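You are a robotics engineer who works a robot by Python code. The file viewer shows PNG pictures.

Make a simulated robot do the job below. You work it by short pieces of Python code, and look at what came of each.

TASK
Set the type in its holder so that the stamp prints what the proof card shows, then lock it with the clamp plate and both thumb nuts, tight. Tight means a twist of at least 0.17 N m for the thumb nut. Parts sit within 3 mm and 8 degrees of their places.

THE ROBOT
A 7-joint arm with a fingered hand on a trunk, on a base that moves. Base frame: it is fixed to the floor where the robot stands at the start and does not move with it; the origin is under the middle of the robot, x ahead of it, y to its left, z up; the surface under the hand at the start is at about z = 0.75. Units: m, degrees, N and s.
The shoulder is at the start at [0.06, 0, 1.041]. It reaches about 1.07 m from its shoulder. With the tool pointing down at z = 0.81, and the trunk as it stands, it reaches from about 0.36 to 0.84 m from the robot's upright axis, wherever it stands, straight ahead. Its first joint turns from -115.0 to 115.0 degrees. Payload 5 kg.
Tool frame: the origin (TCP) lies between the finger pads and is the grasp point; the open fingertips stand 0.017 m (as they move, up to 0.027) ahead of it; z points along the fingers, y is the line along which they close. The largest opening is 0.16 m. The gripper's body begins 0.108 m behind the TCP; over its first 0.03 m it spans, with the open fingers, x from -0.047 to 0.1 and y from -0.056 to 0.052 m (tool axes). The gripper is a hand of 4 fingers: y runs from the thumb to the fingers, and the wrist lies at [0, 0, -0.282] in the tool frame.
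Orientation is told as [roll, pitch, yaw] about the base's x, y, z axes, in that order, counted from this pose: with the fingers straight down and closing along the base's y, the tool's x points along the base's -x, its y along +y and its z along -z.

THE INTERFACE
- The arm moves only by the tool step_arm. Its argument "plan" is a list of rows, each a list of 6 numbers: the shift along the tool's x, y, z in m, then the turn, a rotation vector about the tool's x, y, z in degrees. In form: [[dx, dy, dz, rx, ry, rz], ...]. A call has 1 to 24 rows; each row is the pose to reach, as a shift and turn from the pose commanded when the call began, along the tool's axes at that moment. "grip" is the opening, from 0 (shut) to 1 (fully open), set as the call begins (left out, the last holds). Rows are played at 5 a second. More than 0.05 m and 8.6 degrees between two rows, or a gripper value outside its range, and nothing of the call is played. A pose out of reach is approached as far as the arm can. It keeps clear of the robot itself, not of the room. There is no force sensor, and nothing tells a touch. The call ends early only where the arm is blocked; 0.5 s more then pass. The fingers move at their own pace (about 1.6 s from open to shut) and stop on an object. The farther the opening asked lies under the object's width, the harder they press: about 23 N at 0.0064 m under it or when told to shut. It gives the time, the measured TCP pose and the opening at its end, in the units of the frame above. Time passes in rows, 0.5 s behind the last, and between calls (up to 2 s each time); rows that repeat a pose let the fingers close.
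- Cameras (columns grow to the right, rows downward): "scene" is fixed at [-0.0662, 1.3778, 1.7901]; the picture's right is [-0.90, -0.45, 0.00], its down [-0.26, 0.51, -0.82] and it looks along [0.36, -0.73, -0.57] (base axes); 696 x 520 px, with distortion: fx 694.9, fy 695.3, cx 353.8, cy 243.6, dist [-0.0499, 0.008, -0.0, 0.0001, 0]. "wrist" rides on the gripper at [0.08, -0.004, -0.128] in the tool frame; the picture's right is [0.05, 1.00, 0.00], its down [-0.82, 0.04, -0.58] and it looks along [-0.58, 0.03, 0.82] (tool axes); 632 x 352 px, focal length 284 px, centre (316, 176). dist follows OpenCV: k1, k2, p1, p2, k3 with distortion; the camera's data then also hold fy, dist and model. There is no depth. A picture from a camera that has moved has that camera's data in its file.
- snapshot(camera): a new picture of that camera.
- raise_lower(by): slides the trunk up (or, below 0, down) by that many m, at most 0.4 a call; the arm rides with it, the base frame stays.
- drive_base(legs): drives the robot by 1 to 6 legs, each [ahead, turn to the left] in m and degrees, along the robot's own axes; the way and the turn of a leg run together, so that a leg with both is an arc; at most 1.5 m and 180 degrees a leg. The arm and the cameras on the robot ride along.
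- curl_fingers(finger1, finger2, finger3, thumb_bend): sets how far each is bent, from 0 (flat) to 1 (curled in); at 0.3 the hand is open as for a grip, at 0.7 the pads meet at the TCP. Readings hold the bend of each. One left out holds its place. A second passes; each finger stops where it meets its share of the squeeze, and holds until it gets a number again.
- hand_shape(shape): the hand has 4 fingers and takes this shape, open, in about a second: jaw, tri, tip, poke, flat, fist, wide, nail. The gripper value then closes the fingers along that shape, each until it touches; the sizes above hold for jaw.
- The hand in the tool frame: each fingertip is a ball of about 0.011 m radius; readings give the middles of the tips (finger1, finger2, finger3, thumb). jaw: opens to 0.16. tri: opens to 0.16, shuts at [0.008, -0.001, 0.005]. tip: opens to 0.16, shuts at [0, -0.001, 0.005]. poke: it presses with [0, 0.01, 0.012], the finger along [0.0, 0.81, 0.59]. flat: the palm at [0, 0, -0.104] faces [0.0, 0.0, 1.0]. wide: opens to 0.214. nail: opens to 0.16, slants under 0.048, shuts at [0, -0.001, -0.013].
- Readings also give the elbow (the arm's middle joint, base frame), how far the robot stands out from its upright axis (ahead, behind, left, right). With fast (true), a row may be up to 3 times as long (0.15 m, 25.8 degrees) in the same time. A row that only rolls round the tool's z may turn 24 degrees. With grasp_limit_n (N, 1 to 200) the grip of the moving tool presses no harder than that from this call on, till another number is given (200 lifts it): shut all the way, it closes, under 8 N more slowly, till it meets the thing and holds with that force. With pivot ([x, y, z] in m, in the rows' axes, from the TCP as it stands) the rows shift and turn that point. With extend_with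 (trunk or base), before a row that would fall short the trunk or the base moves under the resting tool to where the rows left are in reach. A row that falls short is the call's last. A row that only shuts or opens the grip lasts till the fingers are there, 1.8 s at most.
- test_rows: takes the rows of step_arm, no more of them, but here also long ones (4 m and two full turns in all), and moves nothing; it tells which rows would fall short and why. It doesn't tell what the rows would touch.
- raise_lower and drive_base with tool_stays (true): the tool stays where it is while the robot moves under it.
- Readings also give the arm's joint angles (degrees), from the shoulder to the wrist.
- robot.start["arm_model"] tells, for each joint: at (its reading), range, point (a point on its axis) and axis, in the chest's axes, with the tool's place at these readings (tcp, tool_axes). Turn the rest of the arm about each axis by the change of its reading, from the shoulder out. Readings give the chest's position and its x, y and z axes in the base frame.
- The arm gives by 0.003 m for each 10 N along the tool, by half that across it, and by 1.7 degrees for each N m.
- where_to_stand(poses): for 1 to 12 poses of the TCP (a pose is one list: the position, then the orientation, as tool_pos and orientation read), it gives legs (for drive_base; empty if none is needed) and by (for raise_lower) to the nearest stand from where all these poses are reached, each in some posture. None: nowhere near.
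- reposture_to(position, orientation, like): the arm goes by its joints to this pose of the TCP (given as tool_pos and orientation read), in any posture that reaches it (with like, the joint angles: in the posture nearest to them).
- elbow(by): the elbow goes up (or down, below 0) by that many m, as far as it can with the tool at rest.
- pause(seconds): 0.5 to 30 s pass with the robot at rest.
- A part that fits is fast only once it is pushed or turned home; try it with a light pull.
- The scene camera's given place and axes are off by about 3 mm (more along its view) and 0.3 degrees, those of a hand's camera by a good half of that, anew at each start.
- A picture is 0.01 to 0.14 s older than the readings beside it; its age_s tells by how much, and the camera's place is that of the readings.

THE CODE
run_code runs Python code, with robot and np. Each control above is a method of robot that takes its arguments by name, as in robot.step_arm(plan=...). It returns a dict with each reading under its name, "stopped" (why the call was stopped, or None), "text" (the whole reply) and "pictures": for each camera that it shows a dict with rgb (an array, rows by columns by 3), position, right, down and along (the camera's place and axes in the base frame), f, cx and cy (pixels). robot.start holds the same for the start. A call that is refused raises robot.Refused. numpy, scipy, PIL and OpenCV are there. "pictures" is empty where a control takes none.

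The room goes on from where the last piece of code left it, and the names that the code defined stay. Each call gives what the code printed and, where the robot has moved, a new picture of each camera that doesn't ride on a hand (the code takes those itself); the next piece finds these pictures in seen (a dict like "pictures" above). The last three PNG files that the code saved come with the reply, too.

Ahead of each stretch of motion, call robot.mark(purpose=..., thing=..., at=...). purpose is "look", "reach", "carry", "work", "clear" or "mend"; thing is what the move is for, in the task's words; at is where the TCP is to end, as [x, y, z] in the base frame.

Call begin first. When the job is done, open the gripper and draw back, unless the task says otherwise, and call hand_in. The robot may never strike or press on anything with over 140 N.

Request:
begin()

```text
The code runs in /workdir/runs/start0.
t: 0.0
tool_pos: [0.4586, 0.2941, 1.0806]
orientation: [0.0, 0.0, 0.0]
opening: 0.16
shape: jaw
bend: [0.3, 0.3, 0.3, 0.3]
fingertips: [[0.0296, 0.0902, 0.0073], [0.0, 0.0901, 0.0074], [-0.0299, 0.09, 0.0063], [0.0001, -0.0914, 0.0037]]
joint angles: [-19.5, 10.2, 19.5, 93.9, -30.5, 91.2, -77.6]
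elbow: [0.1522, 0.0464, 1.4165]
trunk travel left (down, up): [-0.65, 0.34]
robot x, y, heading: [0.0004, -0.0013, 0.1]
stands out: [0.512, 0.302, 0.397, 0.345]
chest position: [-0.0005, -0.0011, 1.0406]
chest axes: [[1.0, 0.0, 0.0], [0.0, 1.0, -0.0001], [0.0, 0.0001, 1.0]]
at 0 s; pictures: scene
```

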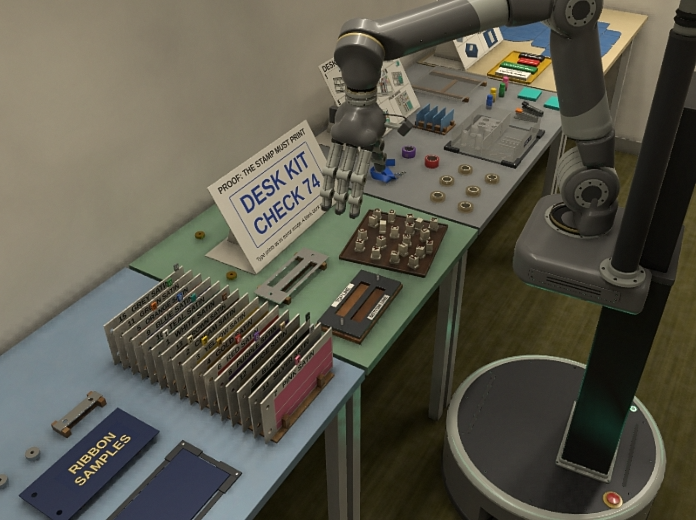

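```python
import numpy as np, cv2
from PIL import Image
print({k:v for k,v in robot.start.items() if k not in('pictures',)})
s=robot.snapshot(camera='scene'); w=robot.snapshot(camera='wrist')
print(s['text']); print(w['text'])
for n,p in (('scene',s['pictures']['scene']),('wrist',w['pictures']['wrist'])):
    print({k:v for k,v in p.items() if k!='rgb'})
S0=s['pictures']['scene'];W0=w['pictures']['wrist']
Image.fromarray(S0['rgb'][110:370,170:480]).resize((1240,1040),Image.LANCZOS).save('s.png')
Image.fromarray(W0['rgb']).resize((1264,704),Image.LANCZOS).save('w.png')
```

```text
{'stopped': None, 'text': 't: 0.0\ntool_pos: [0.4586, 0.2941, 1.0806]\norientation: [0.0, 0.0, 0.0]\nopening: 0.16\nshape: jaw\nbend: [0.3, 0.3, 0.3, 0.3]\nfingertips: [[0.0296, 0.0902, 0.0073], [0.0, 0.0901, 0.0074], [-0.0299, 0.09, 0.0063], [0.0001, -0.0914, 0.0037]]\njoint angles: [-19.5, 10.2, 19.5, 93.9, -30.5, 91.2, -77.6]\nelbow: [0.1522, 0.0464, 1.4165]\ntrunk travel left (down, up): [-0.65, 0.34]\nrobot x, y, heading: [0.0004, -0.0013, 0.1]\nstands out: [0.512, 0.302, 0.397, 0.345]\nchest position: [-0.0005, -0.0011, 1.0406]\nchest axes: [[1.0, 0.0, 0.0], [0.0, 1.0, -0.0001], [0.0, 0.0001, 1.0]]', 't': 0.0, 'tool_pos': [0.4586, 0.2941, 1.0806], 'orientation': [0.0, 0.0, 0.0], 'opening': 0.16, 'shape': 'jaw', 'bend': [0.3, 0.3, 0.3, 0.3], 'fingertips': [[0.0296, 0.0902, 0.0073], [0.0, 0.0901, 0.0074], [-0.0299, 0.09, 0.0063], [0.0001, -0.0914, 0.0037]], 'joint angles': [-19.5, 10.2, 19.5, 93.9, -30.5, 91.2, -77.6], 'elbow': [0.1522, 0.0464, 1.4165], 'trunk travel left (down, up)': [-0.65, 0.34], 'robot x, y, heading': [0.0004, -0.0013, 0.1], 'stands out': [0.512, 0.302, 0.397, 0.345], 'chest position': [-0.0005, -0.0011, 1.0406], 'chest axes': [[1.0, 0.0, 0.0], [0.0, 1.0, -0.0001], [0.0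, 0.0001, 1.0]], 'arm_model': {'at': [-19.46, 10.2, 19.45, 93.93, -30.55, 91.22, -77.63], 'range': [[-112.0, 112.0], [-18.0, 155.0], [-147.0, 147.0], [2.0, 147.0], [-164.0, 164.0], [-164.0, 164.0], [-172.0, 172.0]], 'point': [[0.06, -0.0001, -0.0999], [0.06, -0.0001, 0.0001], [0.0793, 0.0067, 0.1143], [0.1548, 0.0473, 0.3742], [0.2579, 0.129, 0.3832], [0.4586, 0.2941, 0.3206], [0.4586, 0.2941, 0.2506]], 'axis': [[0.0, 0.0001, -1.0], [-0.3331, 0.9429, 0.0001], [0.167, 0.0589, 0.9842], [-0.6231, 0.7799, 0.0591], [0.7509, 0.6176, -0.2339], [-0.1854, 0.8459, -0.5001], [0.0002, 0.0001, -1.0]], 'slides': [False, False, False, False, False, False, False], 'tcp': [0.4587, 0.2941, 0.0389], 'tool_axes': [[-1.0, 0.0, -0.0002], [0.0, 1.0, 0.0001], [0.0002, 0.0001, -1.0]]}}
taken
taken
{'position': array([-0.0662,  1.3778,  1.7901]), 'right': array([-0.8952, -0.4457,  0.    ]), 'down': array([-0.256 ,  0.5142, -0.8186]), 'along': array([ 0.3648, -0.7328, -0.5744]), 'f': 694.9, 'cx': 353.8, 'cy': 243.6, 'fy': 695.3, 'dist': array([-0.0499,  0.008 , -0.    ,  0.0001,  0.    ]), 'model': 'radial', 'age_s': 0.077}
{'position': array([0.377 , 0.2909, 1.2087]), 'right': array([-5.250e-02,  9.987e-01,  3.000e-04]), 'down': array([0.8146, 0.0427, 0.5784]), 'along': array([ 0.5777,  0.0305, -0.8157]), 'f': 284.4, 'cx': 316.0, 'cy': 176.0, 'age_s': 0.043}
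at 0 s; pictures: s.png, w.png
```

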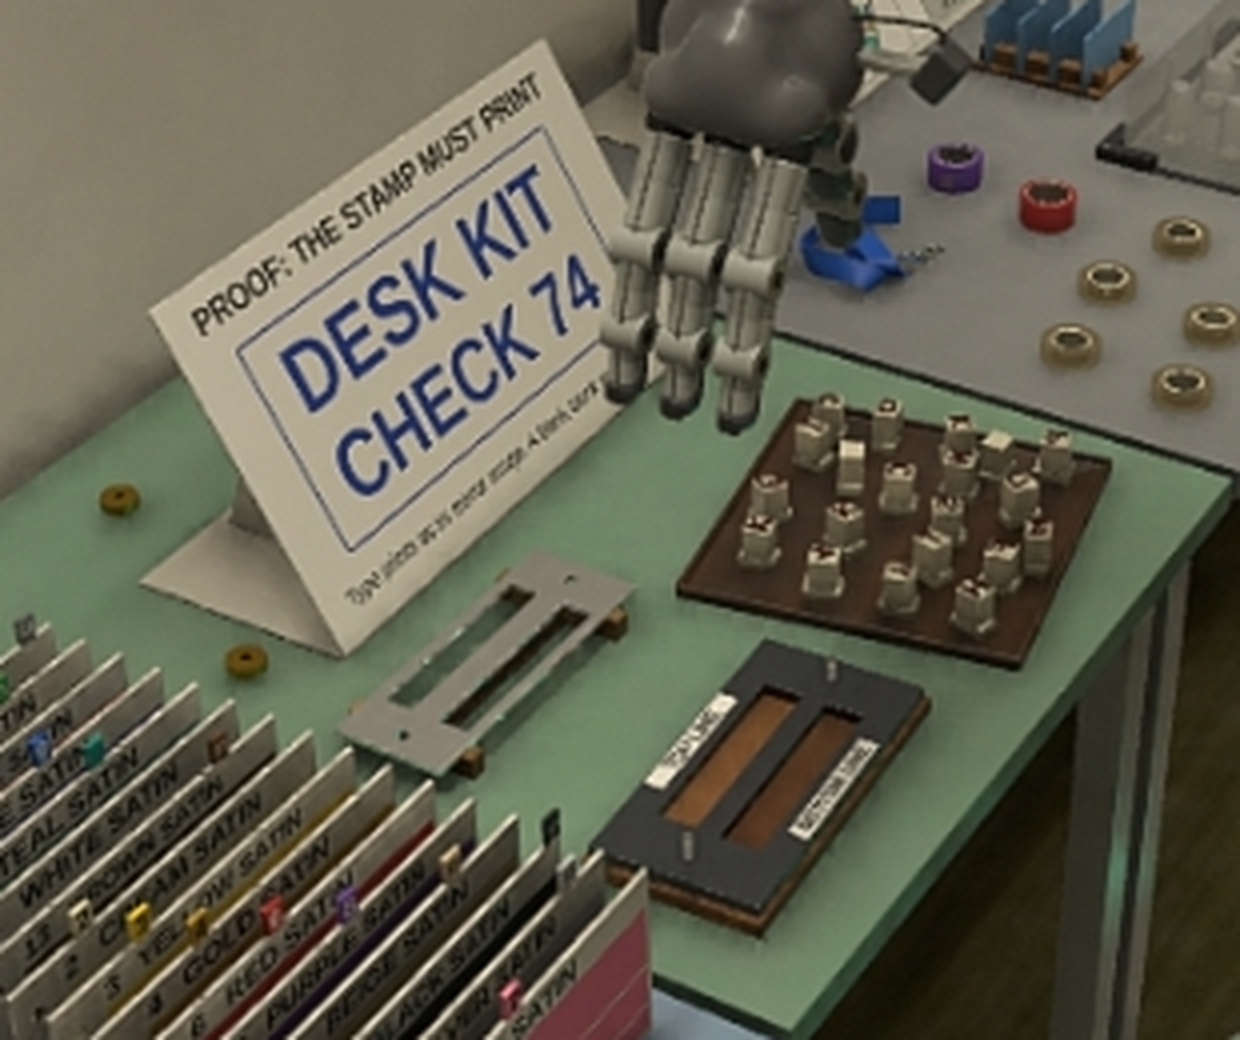

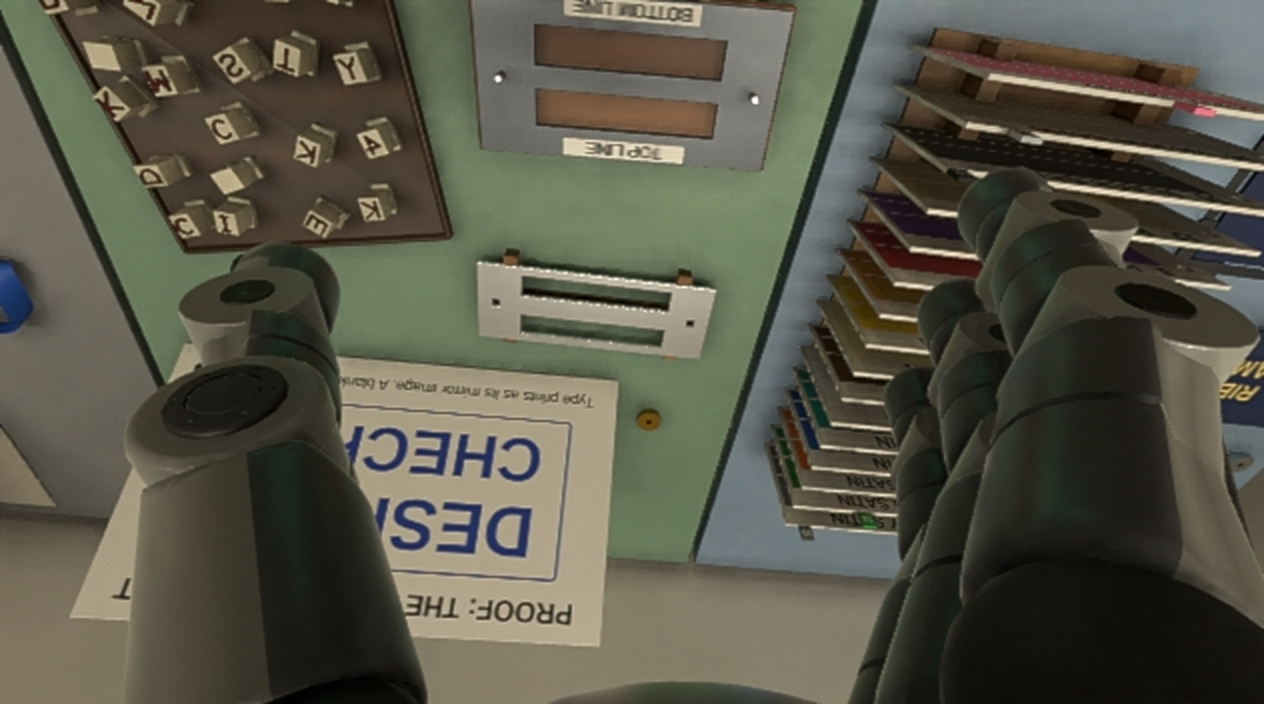

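```python
from scipy.spatial.transform import Rotation as Rot
def proj(p,P):
    P=np.asarray(P,float); d=P-p['position']
    x=d@p['right'];y=d@p['down'];z=d@p['along']
    a=x/z;b=y/z
    if 'dist' in p:
        k=p['dist'];r2=a*a+b*b;f=1+k[0]*r2+k[1]*r2*r2
        a=a*f;b=b*f
    return np.stack([p['cx']+p['f']*a,p['cy']+p.get('fy',p['f'])*b],-1)
def ray(p,uv):
    uv=np.asarray(uv,float)
    a=(uv[...,0]-p['cx'])/p['f'];b=(uv[...,1]-p['cy'])/p.get('fy',p['f'])
    if 'dist' in p:
        k=p['dist'];a0,b0=a,b
        for _ in range(8):
            r2=a*a+b*b;f=1+k[0]*r2+k[1]*r2*r2;a=a0/f;b=b0/f
    return a[...,None]*p['right']+b[...,None]*p['down']+p['along']
def hit(p,uv,z):
    r=ray(p,uv);t=(z-p['position'][2])/r[...,2]
    return p['position']+r*t[...,None]
def tri(obs):
    A=np.zeros((3,3));b=np.zeros(3)
    for p,uv in obs:
        r=ray(p,uv);r/=np.linalg.norm(r);M=np.eye(3)-np.outer(r,r);A+=M;b+=M@p['position']
    X=np.linalg.solve(A,b)
    return X,[np.round(proj(p,X)-uv,1) for p,uv in obs]
def top(p,x0,x1,y0,y1,z,res=0.0004,grid=0.02,name=None,gain=1.0):
    # picture: up=+x, left=+y
    xs=np.arange(x1,x0,-res);ys=np.arange(y1,y0,-res)
    X,Y=np.meshgrid(xs,ys,indexing='ij')
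    uv=proj(p,np.stack([X,Y,np.full_like(X,z)],-1)).astype(np.float32)
    im=cv2.remap(p['rgb'],uv[...,0],uv[...,1],cv2.INTER_CUBIC)
    im=np.clip(im.astype(float)*gain,0,255).astype(np.uint8)
    if grid:
        for x in np.arange(np.ceil(x0/grid)*grid,x1,grid):
            r=int(round((x1-x)/res));cv2.line(im,(0,r),(10,r),(255,255,0),1);cv2.putText(im,'%.3f'%x,(12,r+4),0,0.4,(255,255,0),1)
        for y in np.arange(np.ceil(y0/grid)*grid,y1,grid):
            c=int(round((y1-y)/res));cv2.line(im,(c,0),(c,10),(255,255,0),1);cv2.putText(im,'%.3f'%y,(c-18,22),0,0.35,(255,255,0),1)
    if name: Image.fromarray(im).save(name)
    return im
def crop(p,u0,u1,v0,v1,k,name,gain=1.0,step=10):
    im=cv2.resize(p['rgb'][v0:v1,u0:u1],None,fx=k,fy=k,interpolation=cv2.INTER_CUBIC)
    im=np.clip(im.astype(float)*gain,0,255).astype(np.uint8)
    if step:
        for u in range(int(np.ceil(u0/step)*step),u1,step):
            c=int((u-u0+.5)*k);cv2.line(im,(c,0),(c,8),(255,255,0),1);cv2.putText(im,str(u),(c-12,20),0,0.35,(255,255,0),1)
        for v in range(int(np.ceil(v0/step)*step),v1,step):
            r=int((v-v0+.5)*k);cv2.line(im,(0,r),(8,r),(255,255,0),1);cv2.putText(im,str(v),(10,r+4),0,0.35,(255,255,0),1)
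    if name: Image.fromarray(im).save(name)
    return im
top(W0,0.36,0.80,-0.02,0.5,0.76,name='a.png')
top(S0,0.36,0.86,-0.05,0.55,0.76,res=0.0005,name='b.png')
crop(S0,220,350,190,290,10,'c.png')
```

```text
at 0 s; pictures: a.png, b.png, c.png
```

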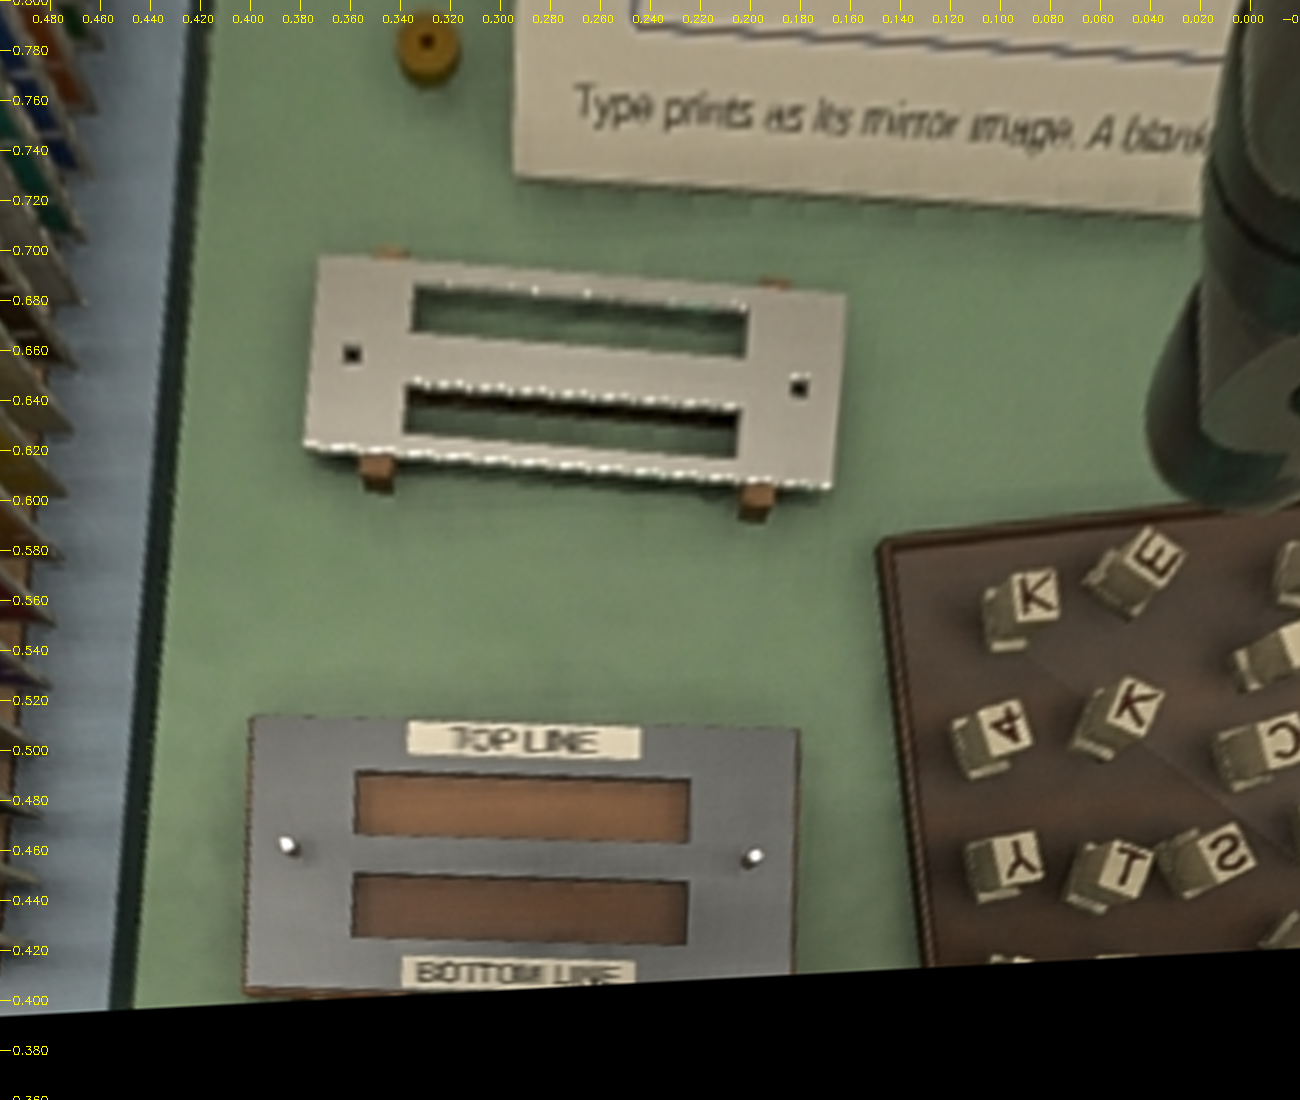

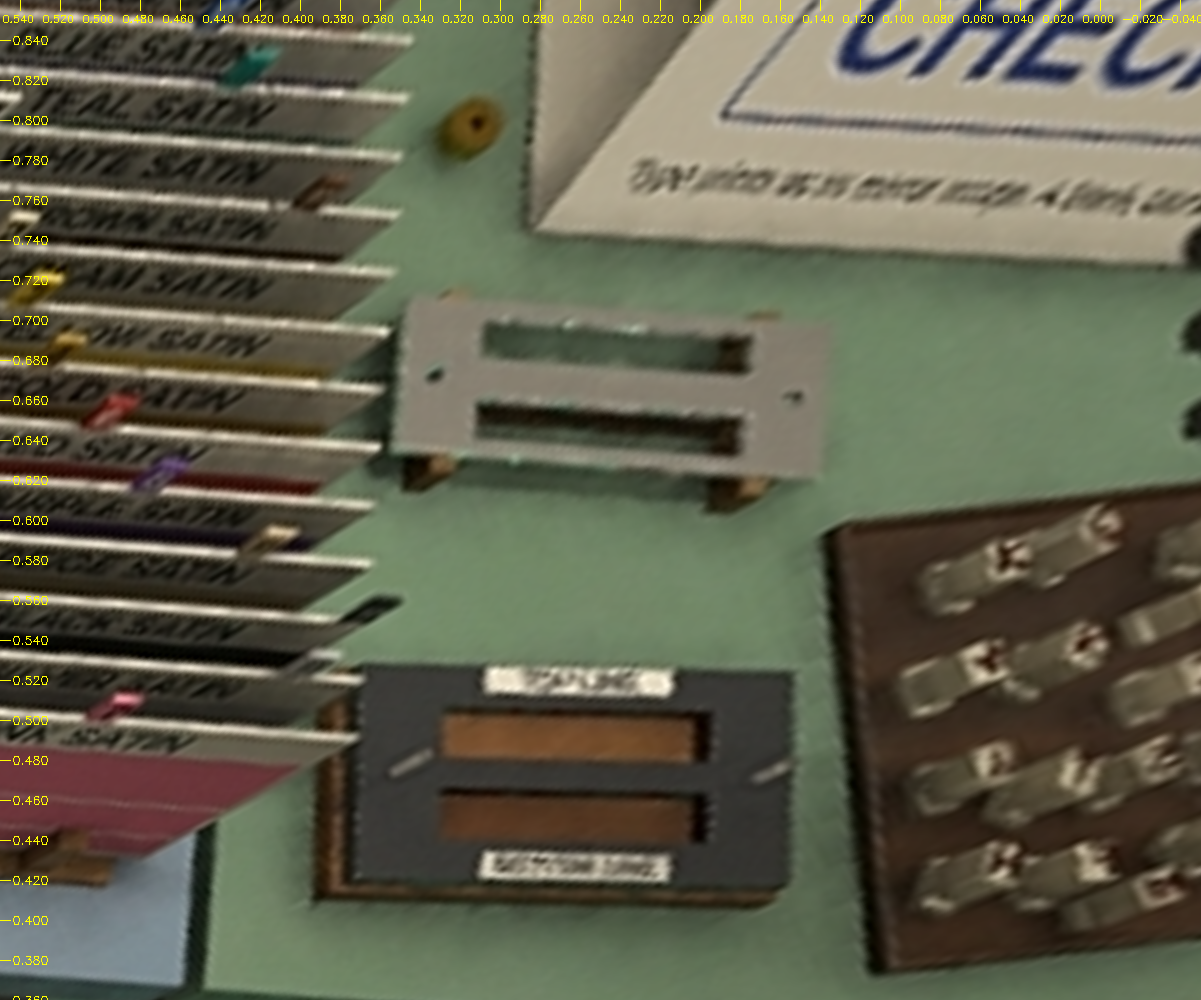

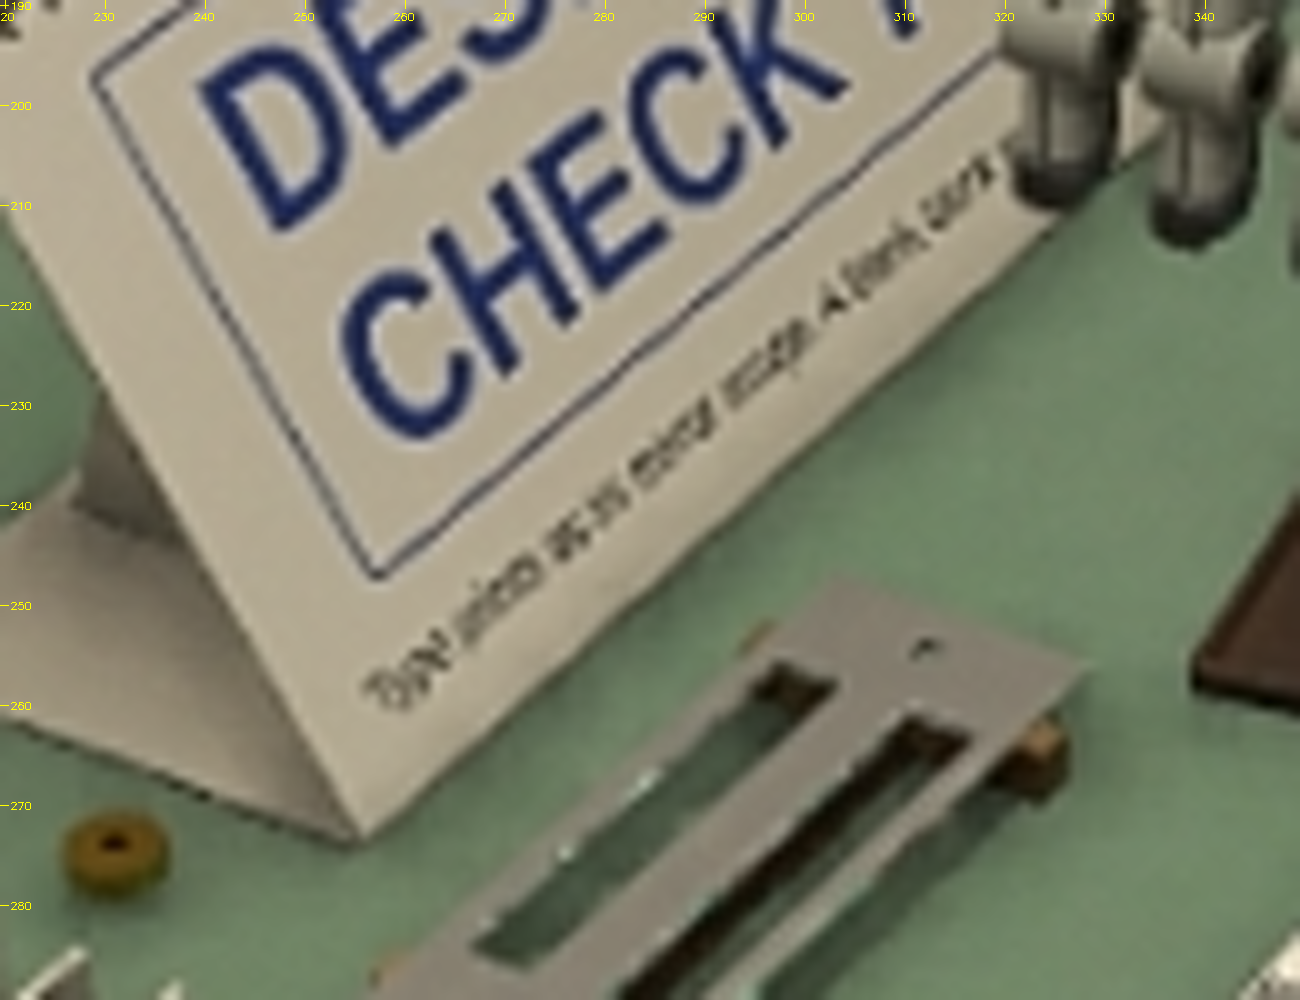

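```python
crop(S0,310,410,260,350,12,'a.png',gain=1.4)
crop(W0,225,410,0,190,6,'b.png',gain=1.2)
crop(S0,330,460,195,285,10,'c.png',gain=1.4)
for uv in [(200,235),(231,275)]: print(hit(S0,uv,0.757))
for uv in [(254,274),(205,255),(230,240)]: print(hit(S0,uv,0.75))
print(tri([(S0,(231,273.8)),(W0,(324.3,210.3))]))
```

```text
[0.9711868  0.20547936 0.757     ]
[0.79835587 0.3122295  0.757     ]
[0.75585928 0.27637575 0.75      ]
[0.91174729 0.26544185 0.75      ]
[0.89310412 0.18121275 0.75      ]
(array([0.77990517, 0.32889033, 0.77246294]), [array([1.8, 2. ]), array([-0.3,  3.1])])
at 0 s; pictures: a.png, b.png, c.png
```

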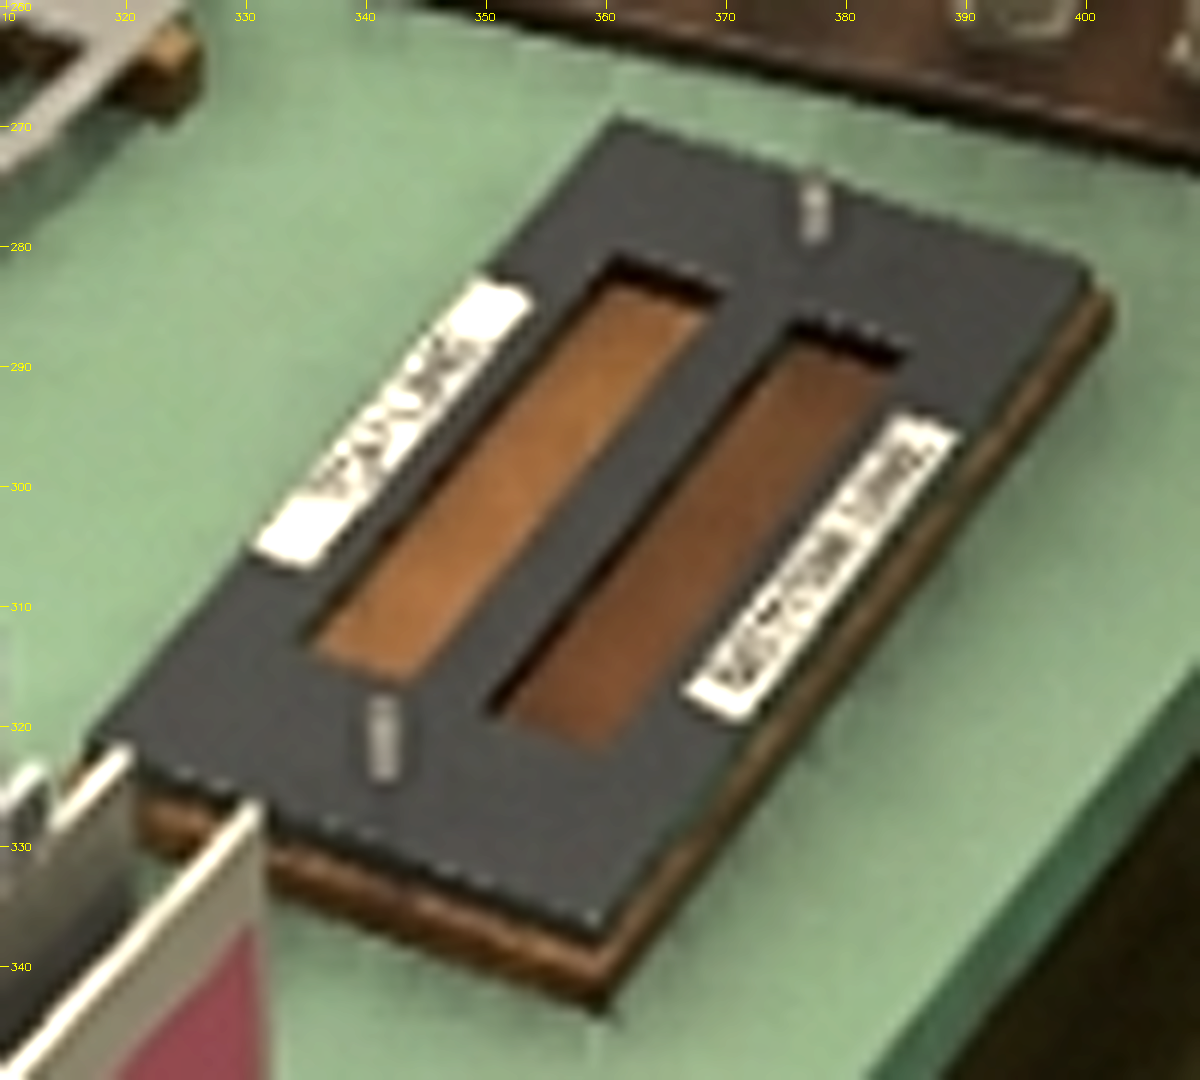

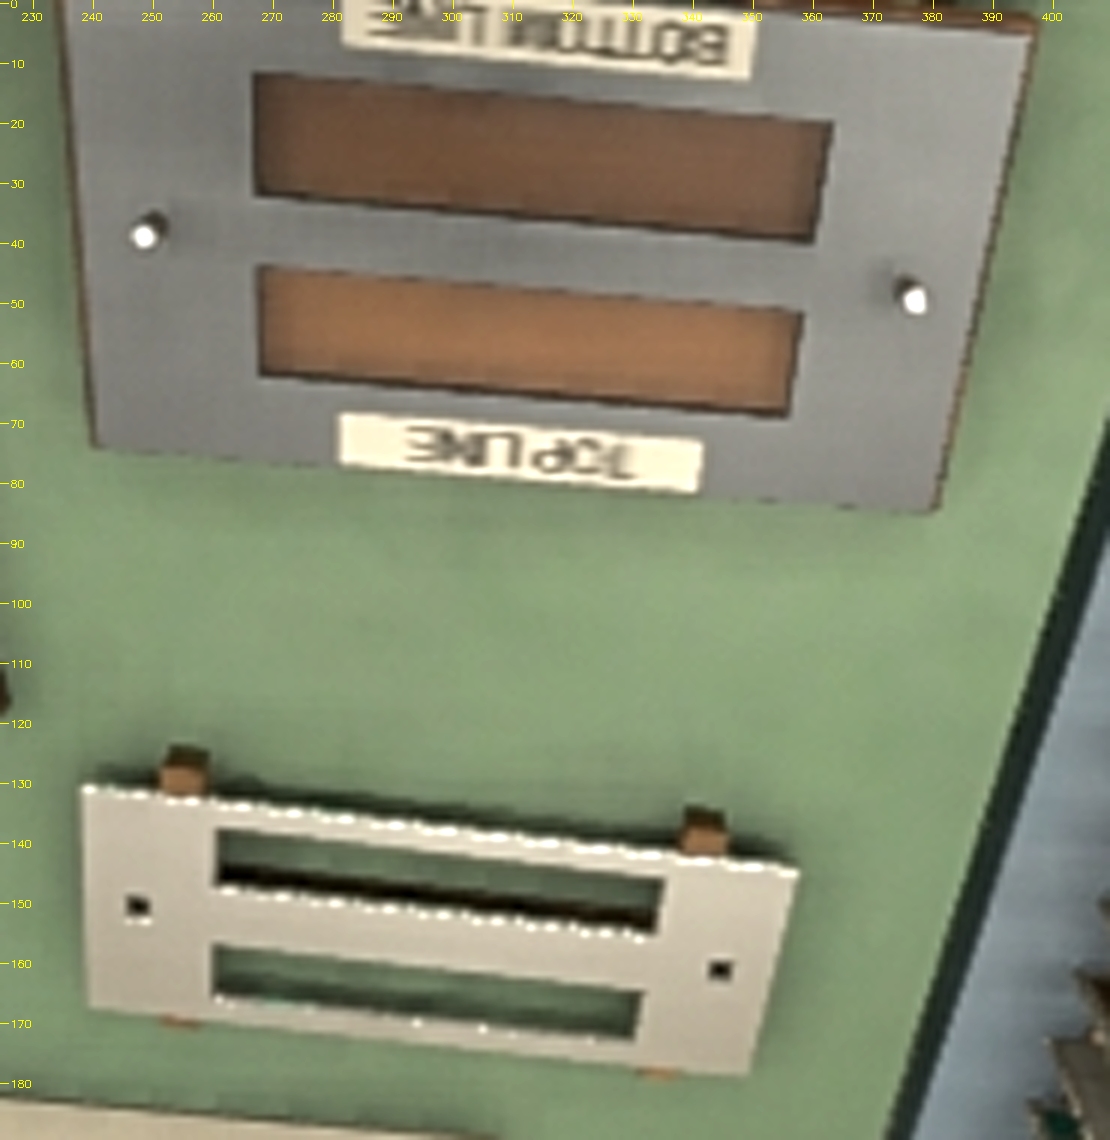

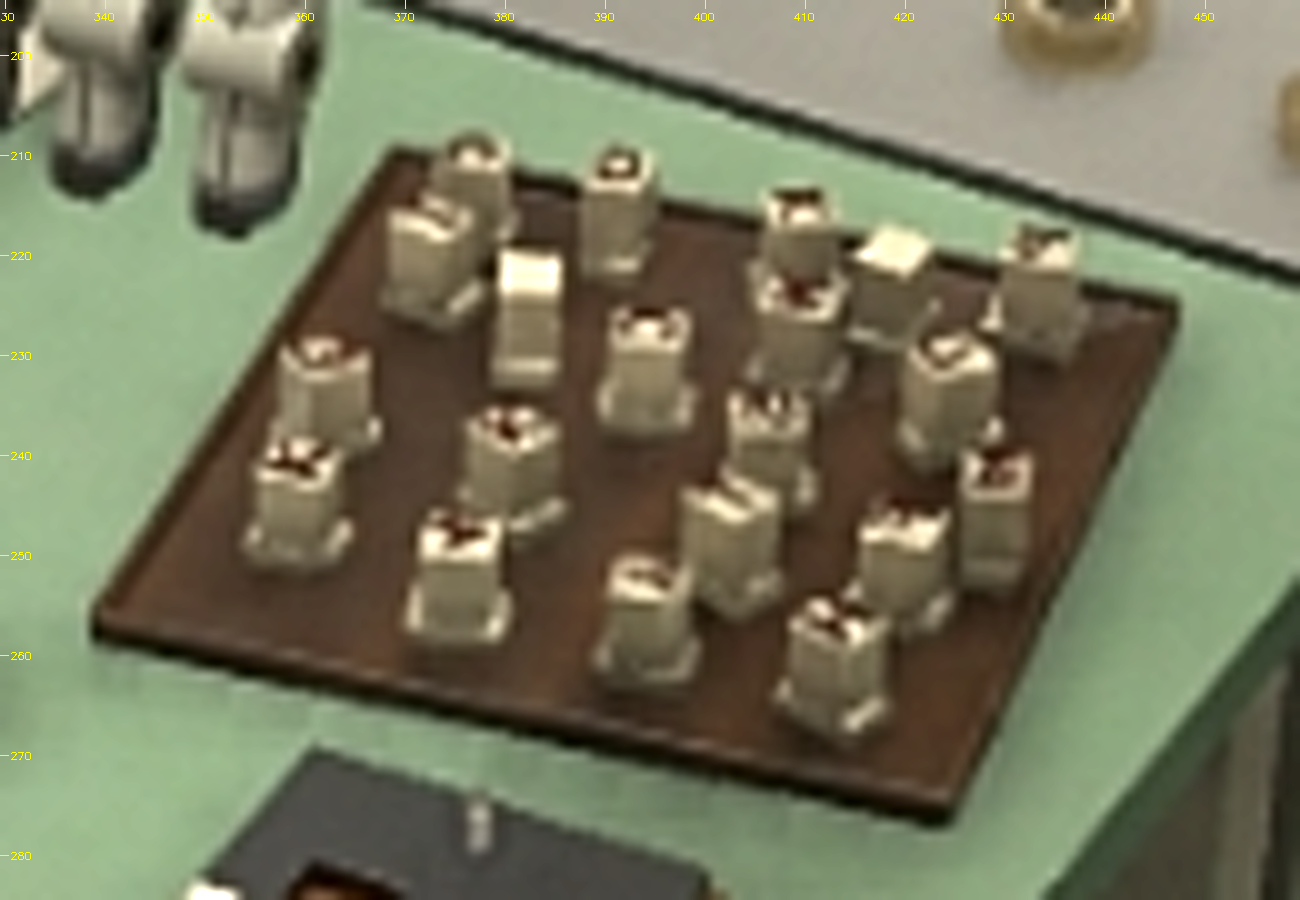

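```python
from scipy.spatial.transform import Slerp
from scipy.interpolate import CubicSpline, PchipInterpolator
R0=np.diag([-1.,1,-1])
def Rof(o): return Rot.from_euler('xyz',o,degrees=True).as_matrix()@R0
def Ryaw(y): return Rof([0,0,y])
CMD={'p':np.array(robot.start['tool_pos']),'o':np.array([0.,0,0])}
LAST=[robot.start]; LOG=[]
def brief(r):
    print('t',r['t'],'pos',r['tool_pos'],'ori',r['orientation'],'open',r['opening'],'stop',r['stopped'],'| cmd',np.round(CMD['p'],4),np.round(CMD['o'],1))
    print('   tips',r['fingertips'],'J',r['joint angles'])
def rows_of(poses):
    Rc=Rof(CMD['o']);out=[]
    for q in poses:
        d=Rc.T@(np.asarray(q[:3])-CMD['p']); rv=Rot.from_matrix(Rc.T@Rof(q[3:])).as_rotvec(degrees=True)
        out.append([float(v) for v in np.r_[d,rv]])
    return out
def play(poses,quiet=False,**kw):
    r=None
    for i in range(0,len(poses),24):
        ch=poses[i:i+24]
        r=robot.step_arm(plan=rows_of(ch),**kw)
        CMD['p']=np.array(ch[-1][:3],float);CMD['o']=np.array(ch[-1][3:],float)
        LAST[0]=r;LOG.append((CMD['p'].copy(),CMD['o'].copy(),r['text']))
        if r['stopped']:
            print('STOPPED',r['text']);break
    if not quiet: brief(r)
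    return r
def P6(p,yaw,roll=0,pitch=0): return np.r_[p,roll,pitch,yaw].astype(float)
def path(wps,v=0.04,w=8.0,nmin=2,ease=True):
    # smooth path through waypoints (x,y,z,roll,pitch,yaw), eased at both ends
    W=np.array([np.r_[CMD['p'],CMD['o']]]+[np.asarray(q,float) for q in wps])
    d=np.maximum(np.linalg.norm(np.diff(W[:,:3],axis=0),axis=1)/v,np.linalg.norm(np.diff(W[:,3:],axis=0),axis=1)/w)
    d=np.maximum(d,1e-4);s=np.r_[0,np.cumsum(d)]
    f=PchipInterpolator(s,W,axis=0)
    ss=np.linspace(0,s[-1],400);Q=f(ss)
    dd=np.maximum(np.linalg.norm(np.diff(Q[:,:3],axis=0),axis=1)/v,np.linalg.norm(np.diff(Q[:,3:],axis=0),axis=1)/w)
    L=np.r_[0,np.cumsum(dd+1e-9)]
    n=max(nmin,int(np.ceil(L[-1])))
    while True:
        sp=np.ones(n)
        if ease and n>=4: sp[0]=0.5;sp[-1]=0.35;sp[-2]=0.7
        elif ease and n==3: sp[-1]=0.5
        if L[-1]/sp.sum()<=1.0: break
        n+=1
    u=np.cumsum(sp)/sp.sum()*L[-1]
    out=f(np.interp(u,L,ss));out[-1]=W[-1]
    return list(out)
VIEWS=[]
def snap(name=None,k=2,gain=1.0):
    p=robot.snapshot(camera='wrist')['pictures']['wrist'];p=dict(p)
    p['tool_pos']=np.array(LAST[0]['tool_pos']);p['ori']=np.array(LAST[0]['orientation']);p['tips']=np.array(LAST[0]['fingertips']);p['cmd']=np.r_[CMD['p'],CMD['o']]
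    VIEWS.append(p)
    if name: Image.fromarray(np.clip(p['rgb']*gain,0,255).astype(np.uint8)).resize((632*k,352*k),Image.BICUBIC).save(name)
    return p
W0=dict(W0);W0['tool_pos']=np.array(robot.start['tool_pos']);W0['ori']=np.zeros(3);VIEWS.append(W0)
tgt=[0.48,0.10,0.93]
pl=path([P6(tgt,-90)])
print(len(pl),robot.test_rows(plan=rows_of(pl))['text'])
robot.mark(purpose='reach',thing='type D',at=tgt)
r=robot.hand_shape(shape='tip');print(r['text'])
r=play(pl)
W1=snap('w.png')
print({k:v for k,v in W1.items() if k!='rgb'})
```

```text
13 every row is in reach
fingertips at the last pose, as now bent (base frame): [[0.57, 0.13, 0.922], [0.57, 0.1, 0.922], [0.57, 0.07, 0.922], [0.388, 0.1, 0.925]]
t: 0.9
tool_pos: [0.4586, 0.2942, 1.0806]
orientation: [0.0, 0.0, 0.0]
opening: 0.16
shape: tip
bend: [0.01, 0.3, 0.01, 0.25]
fingertips: [[0.0298, 0.1241, -0.0137], [0.0, 0.0901, 0.0074], [-0.0298, 0.1236, -0.0136], [0.0, -0.0933, 0.0044]]
joint angles: [-19.4, 10.2, 19.5, 93.9, -30.5, 91.2, -77.6]
elbow: [0.1522, 0.0464, 1.4165]
trunk travel left (down, up): [-0.65, 0.34]
robot x, y, heading: [0.0004, -0.0013, 0.1]
stands out: [0.512, 0.302, 0.433, 0.345]
chest position: [-0.0005, -0.001, 1.0406]
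chest axes: [[1.0, 0.0, 0.0], [0.0, 1.0, -0.0002], [0.0, 0.0002, 1.0]]
t 4.0 pos [0.4811, 0.1006, 0.9298] ori [-0.2, 0.0, -89.9] open 0.16 stop None | cmd [0.48 0.1  0.93] [  0.   0. -90.]
   tips [[0.0304, 0.1231, -0.014], [0.0003, 0.0899, 0.0055], [-0.0303, 0.1231, -0.0132], [0.0, -0.0933, 0.0044]] J [-10.1, 8.6, 3.5, 118.6, -17.3, 62.1, -3.0]
{'position': array([0.477 , 0.1821, 1.0587]), 'right': array([ 0.9986,  0.0532, -0.0037]), 'down': array([ 0.0456, -0.8164,  0.5756]), 'along': array([ 0.0277, -0.5749, -0.8178]), 'f': 284.4, 'cx': 316.0, 'cy': 176.0, 'age_s': 0.032, 'tool_pos': array([0.4811, 0.1006, 0.9298]), 'ori': array([ -0.2,   0. , -89.9]), 'tips': array([[ 0.0304,  0.1231, -0.014 ],
       [ 0.0003,  0.0899,  0.0055],
       [-0.0303,  0.1231, -0.0132],
       [ 0.    , -0.0933,  0.0044]]), 'cmd': array([  0.48,   0.1 ,   0.93,   0.  ,   0.  , -90.  ])}
at 4 s; pictures: scene, w.png
```

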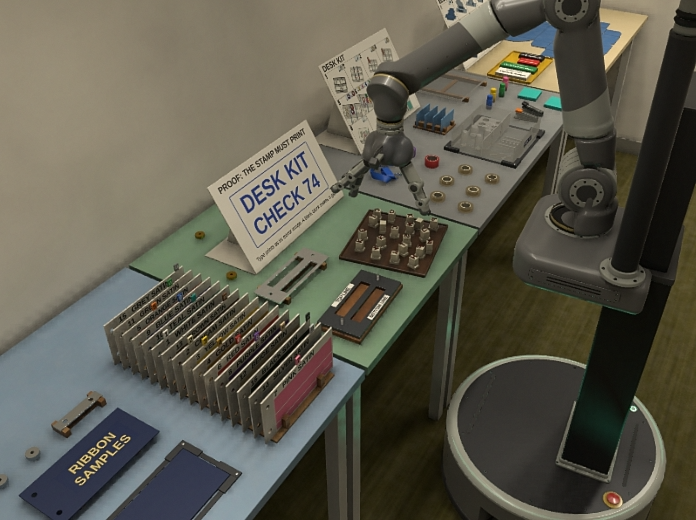

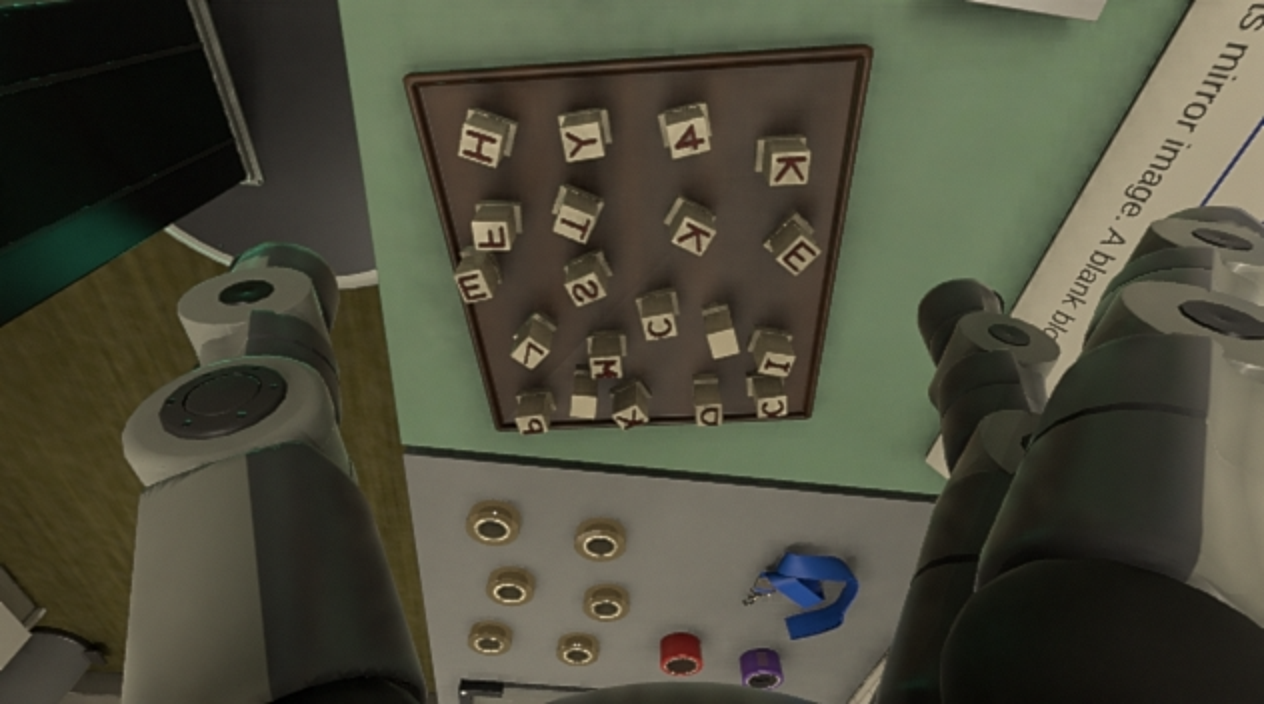

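```python
S1=seen['scene']
top(W1,0.34,0.62,-0.12,0.16,0.785,res=0.00025,name='a.png',gain=1.3)
top(W0,0.34,0.62,-0.12,0.16,0.785,res=0.00025,name='b.png',gain=1.3)
crop(S1,250,450,120,280,6,'c.png',gain=1.4)
```

```text
at 4 s; pictures: a.png, b.png, c.png
```

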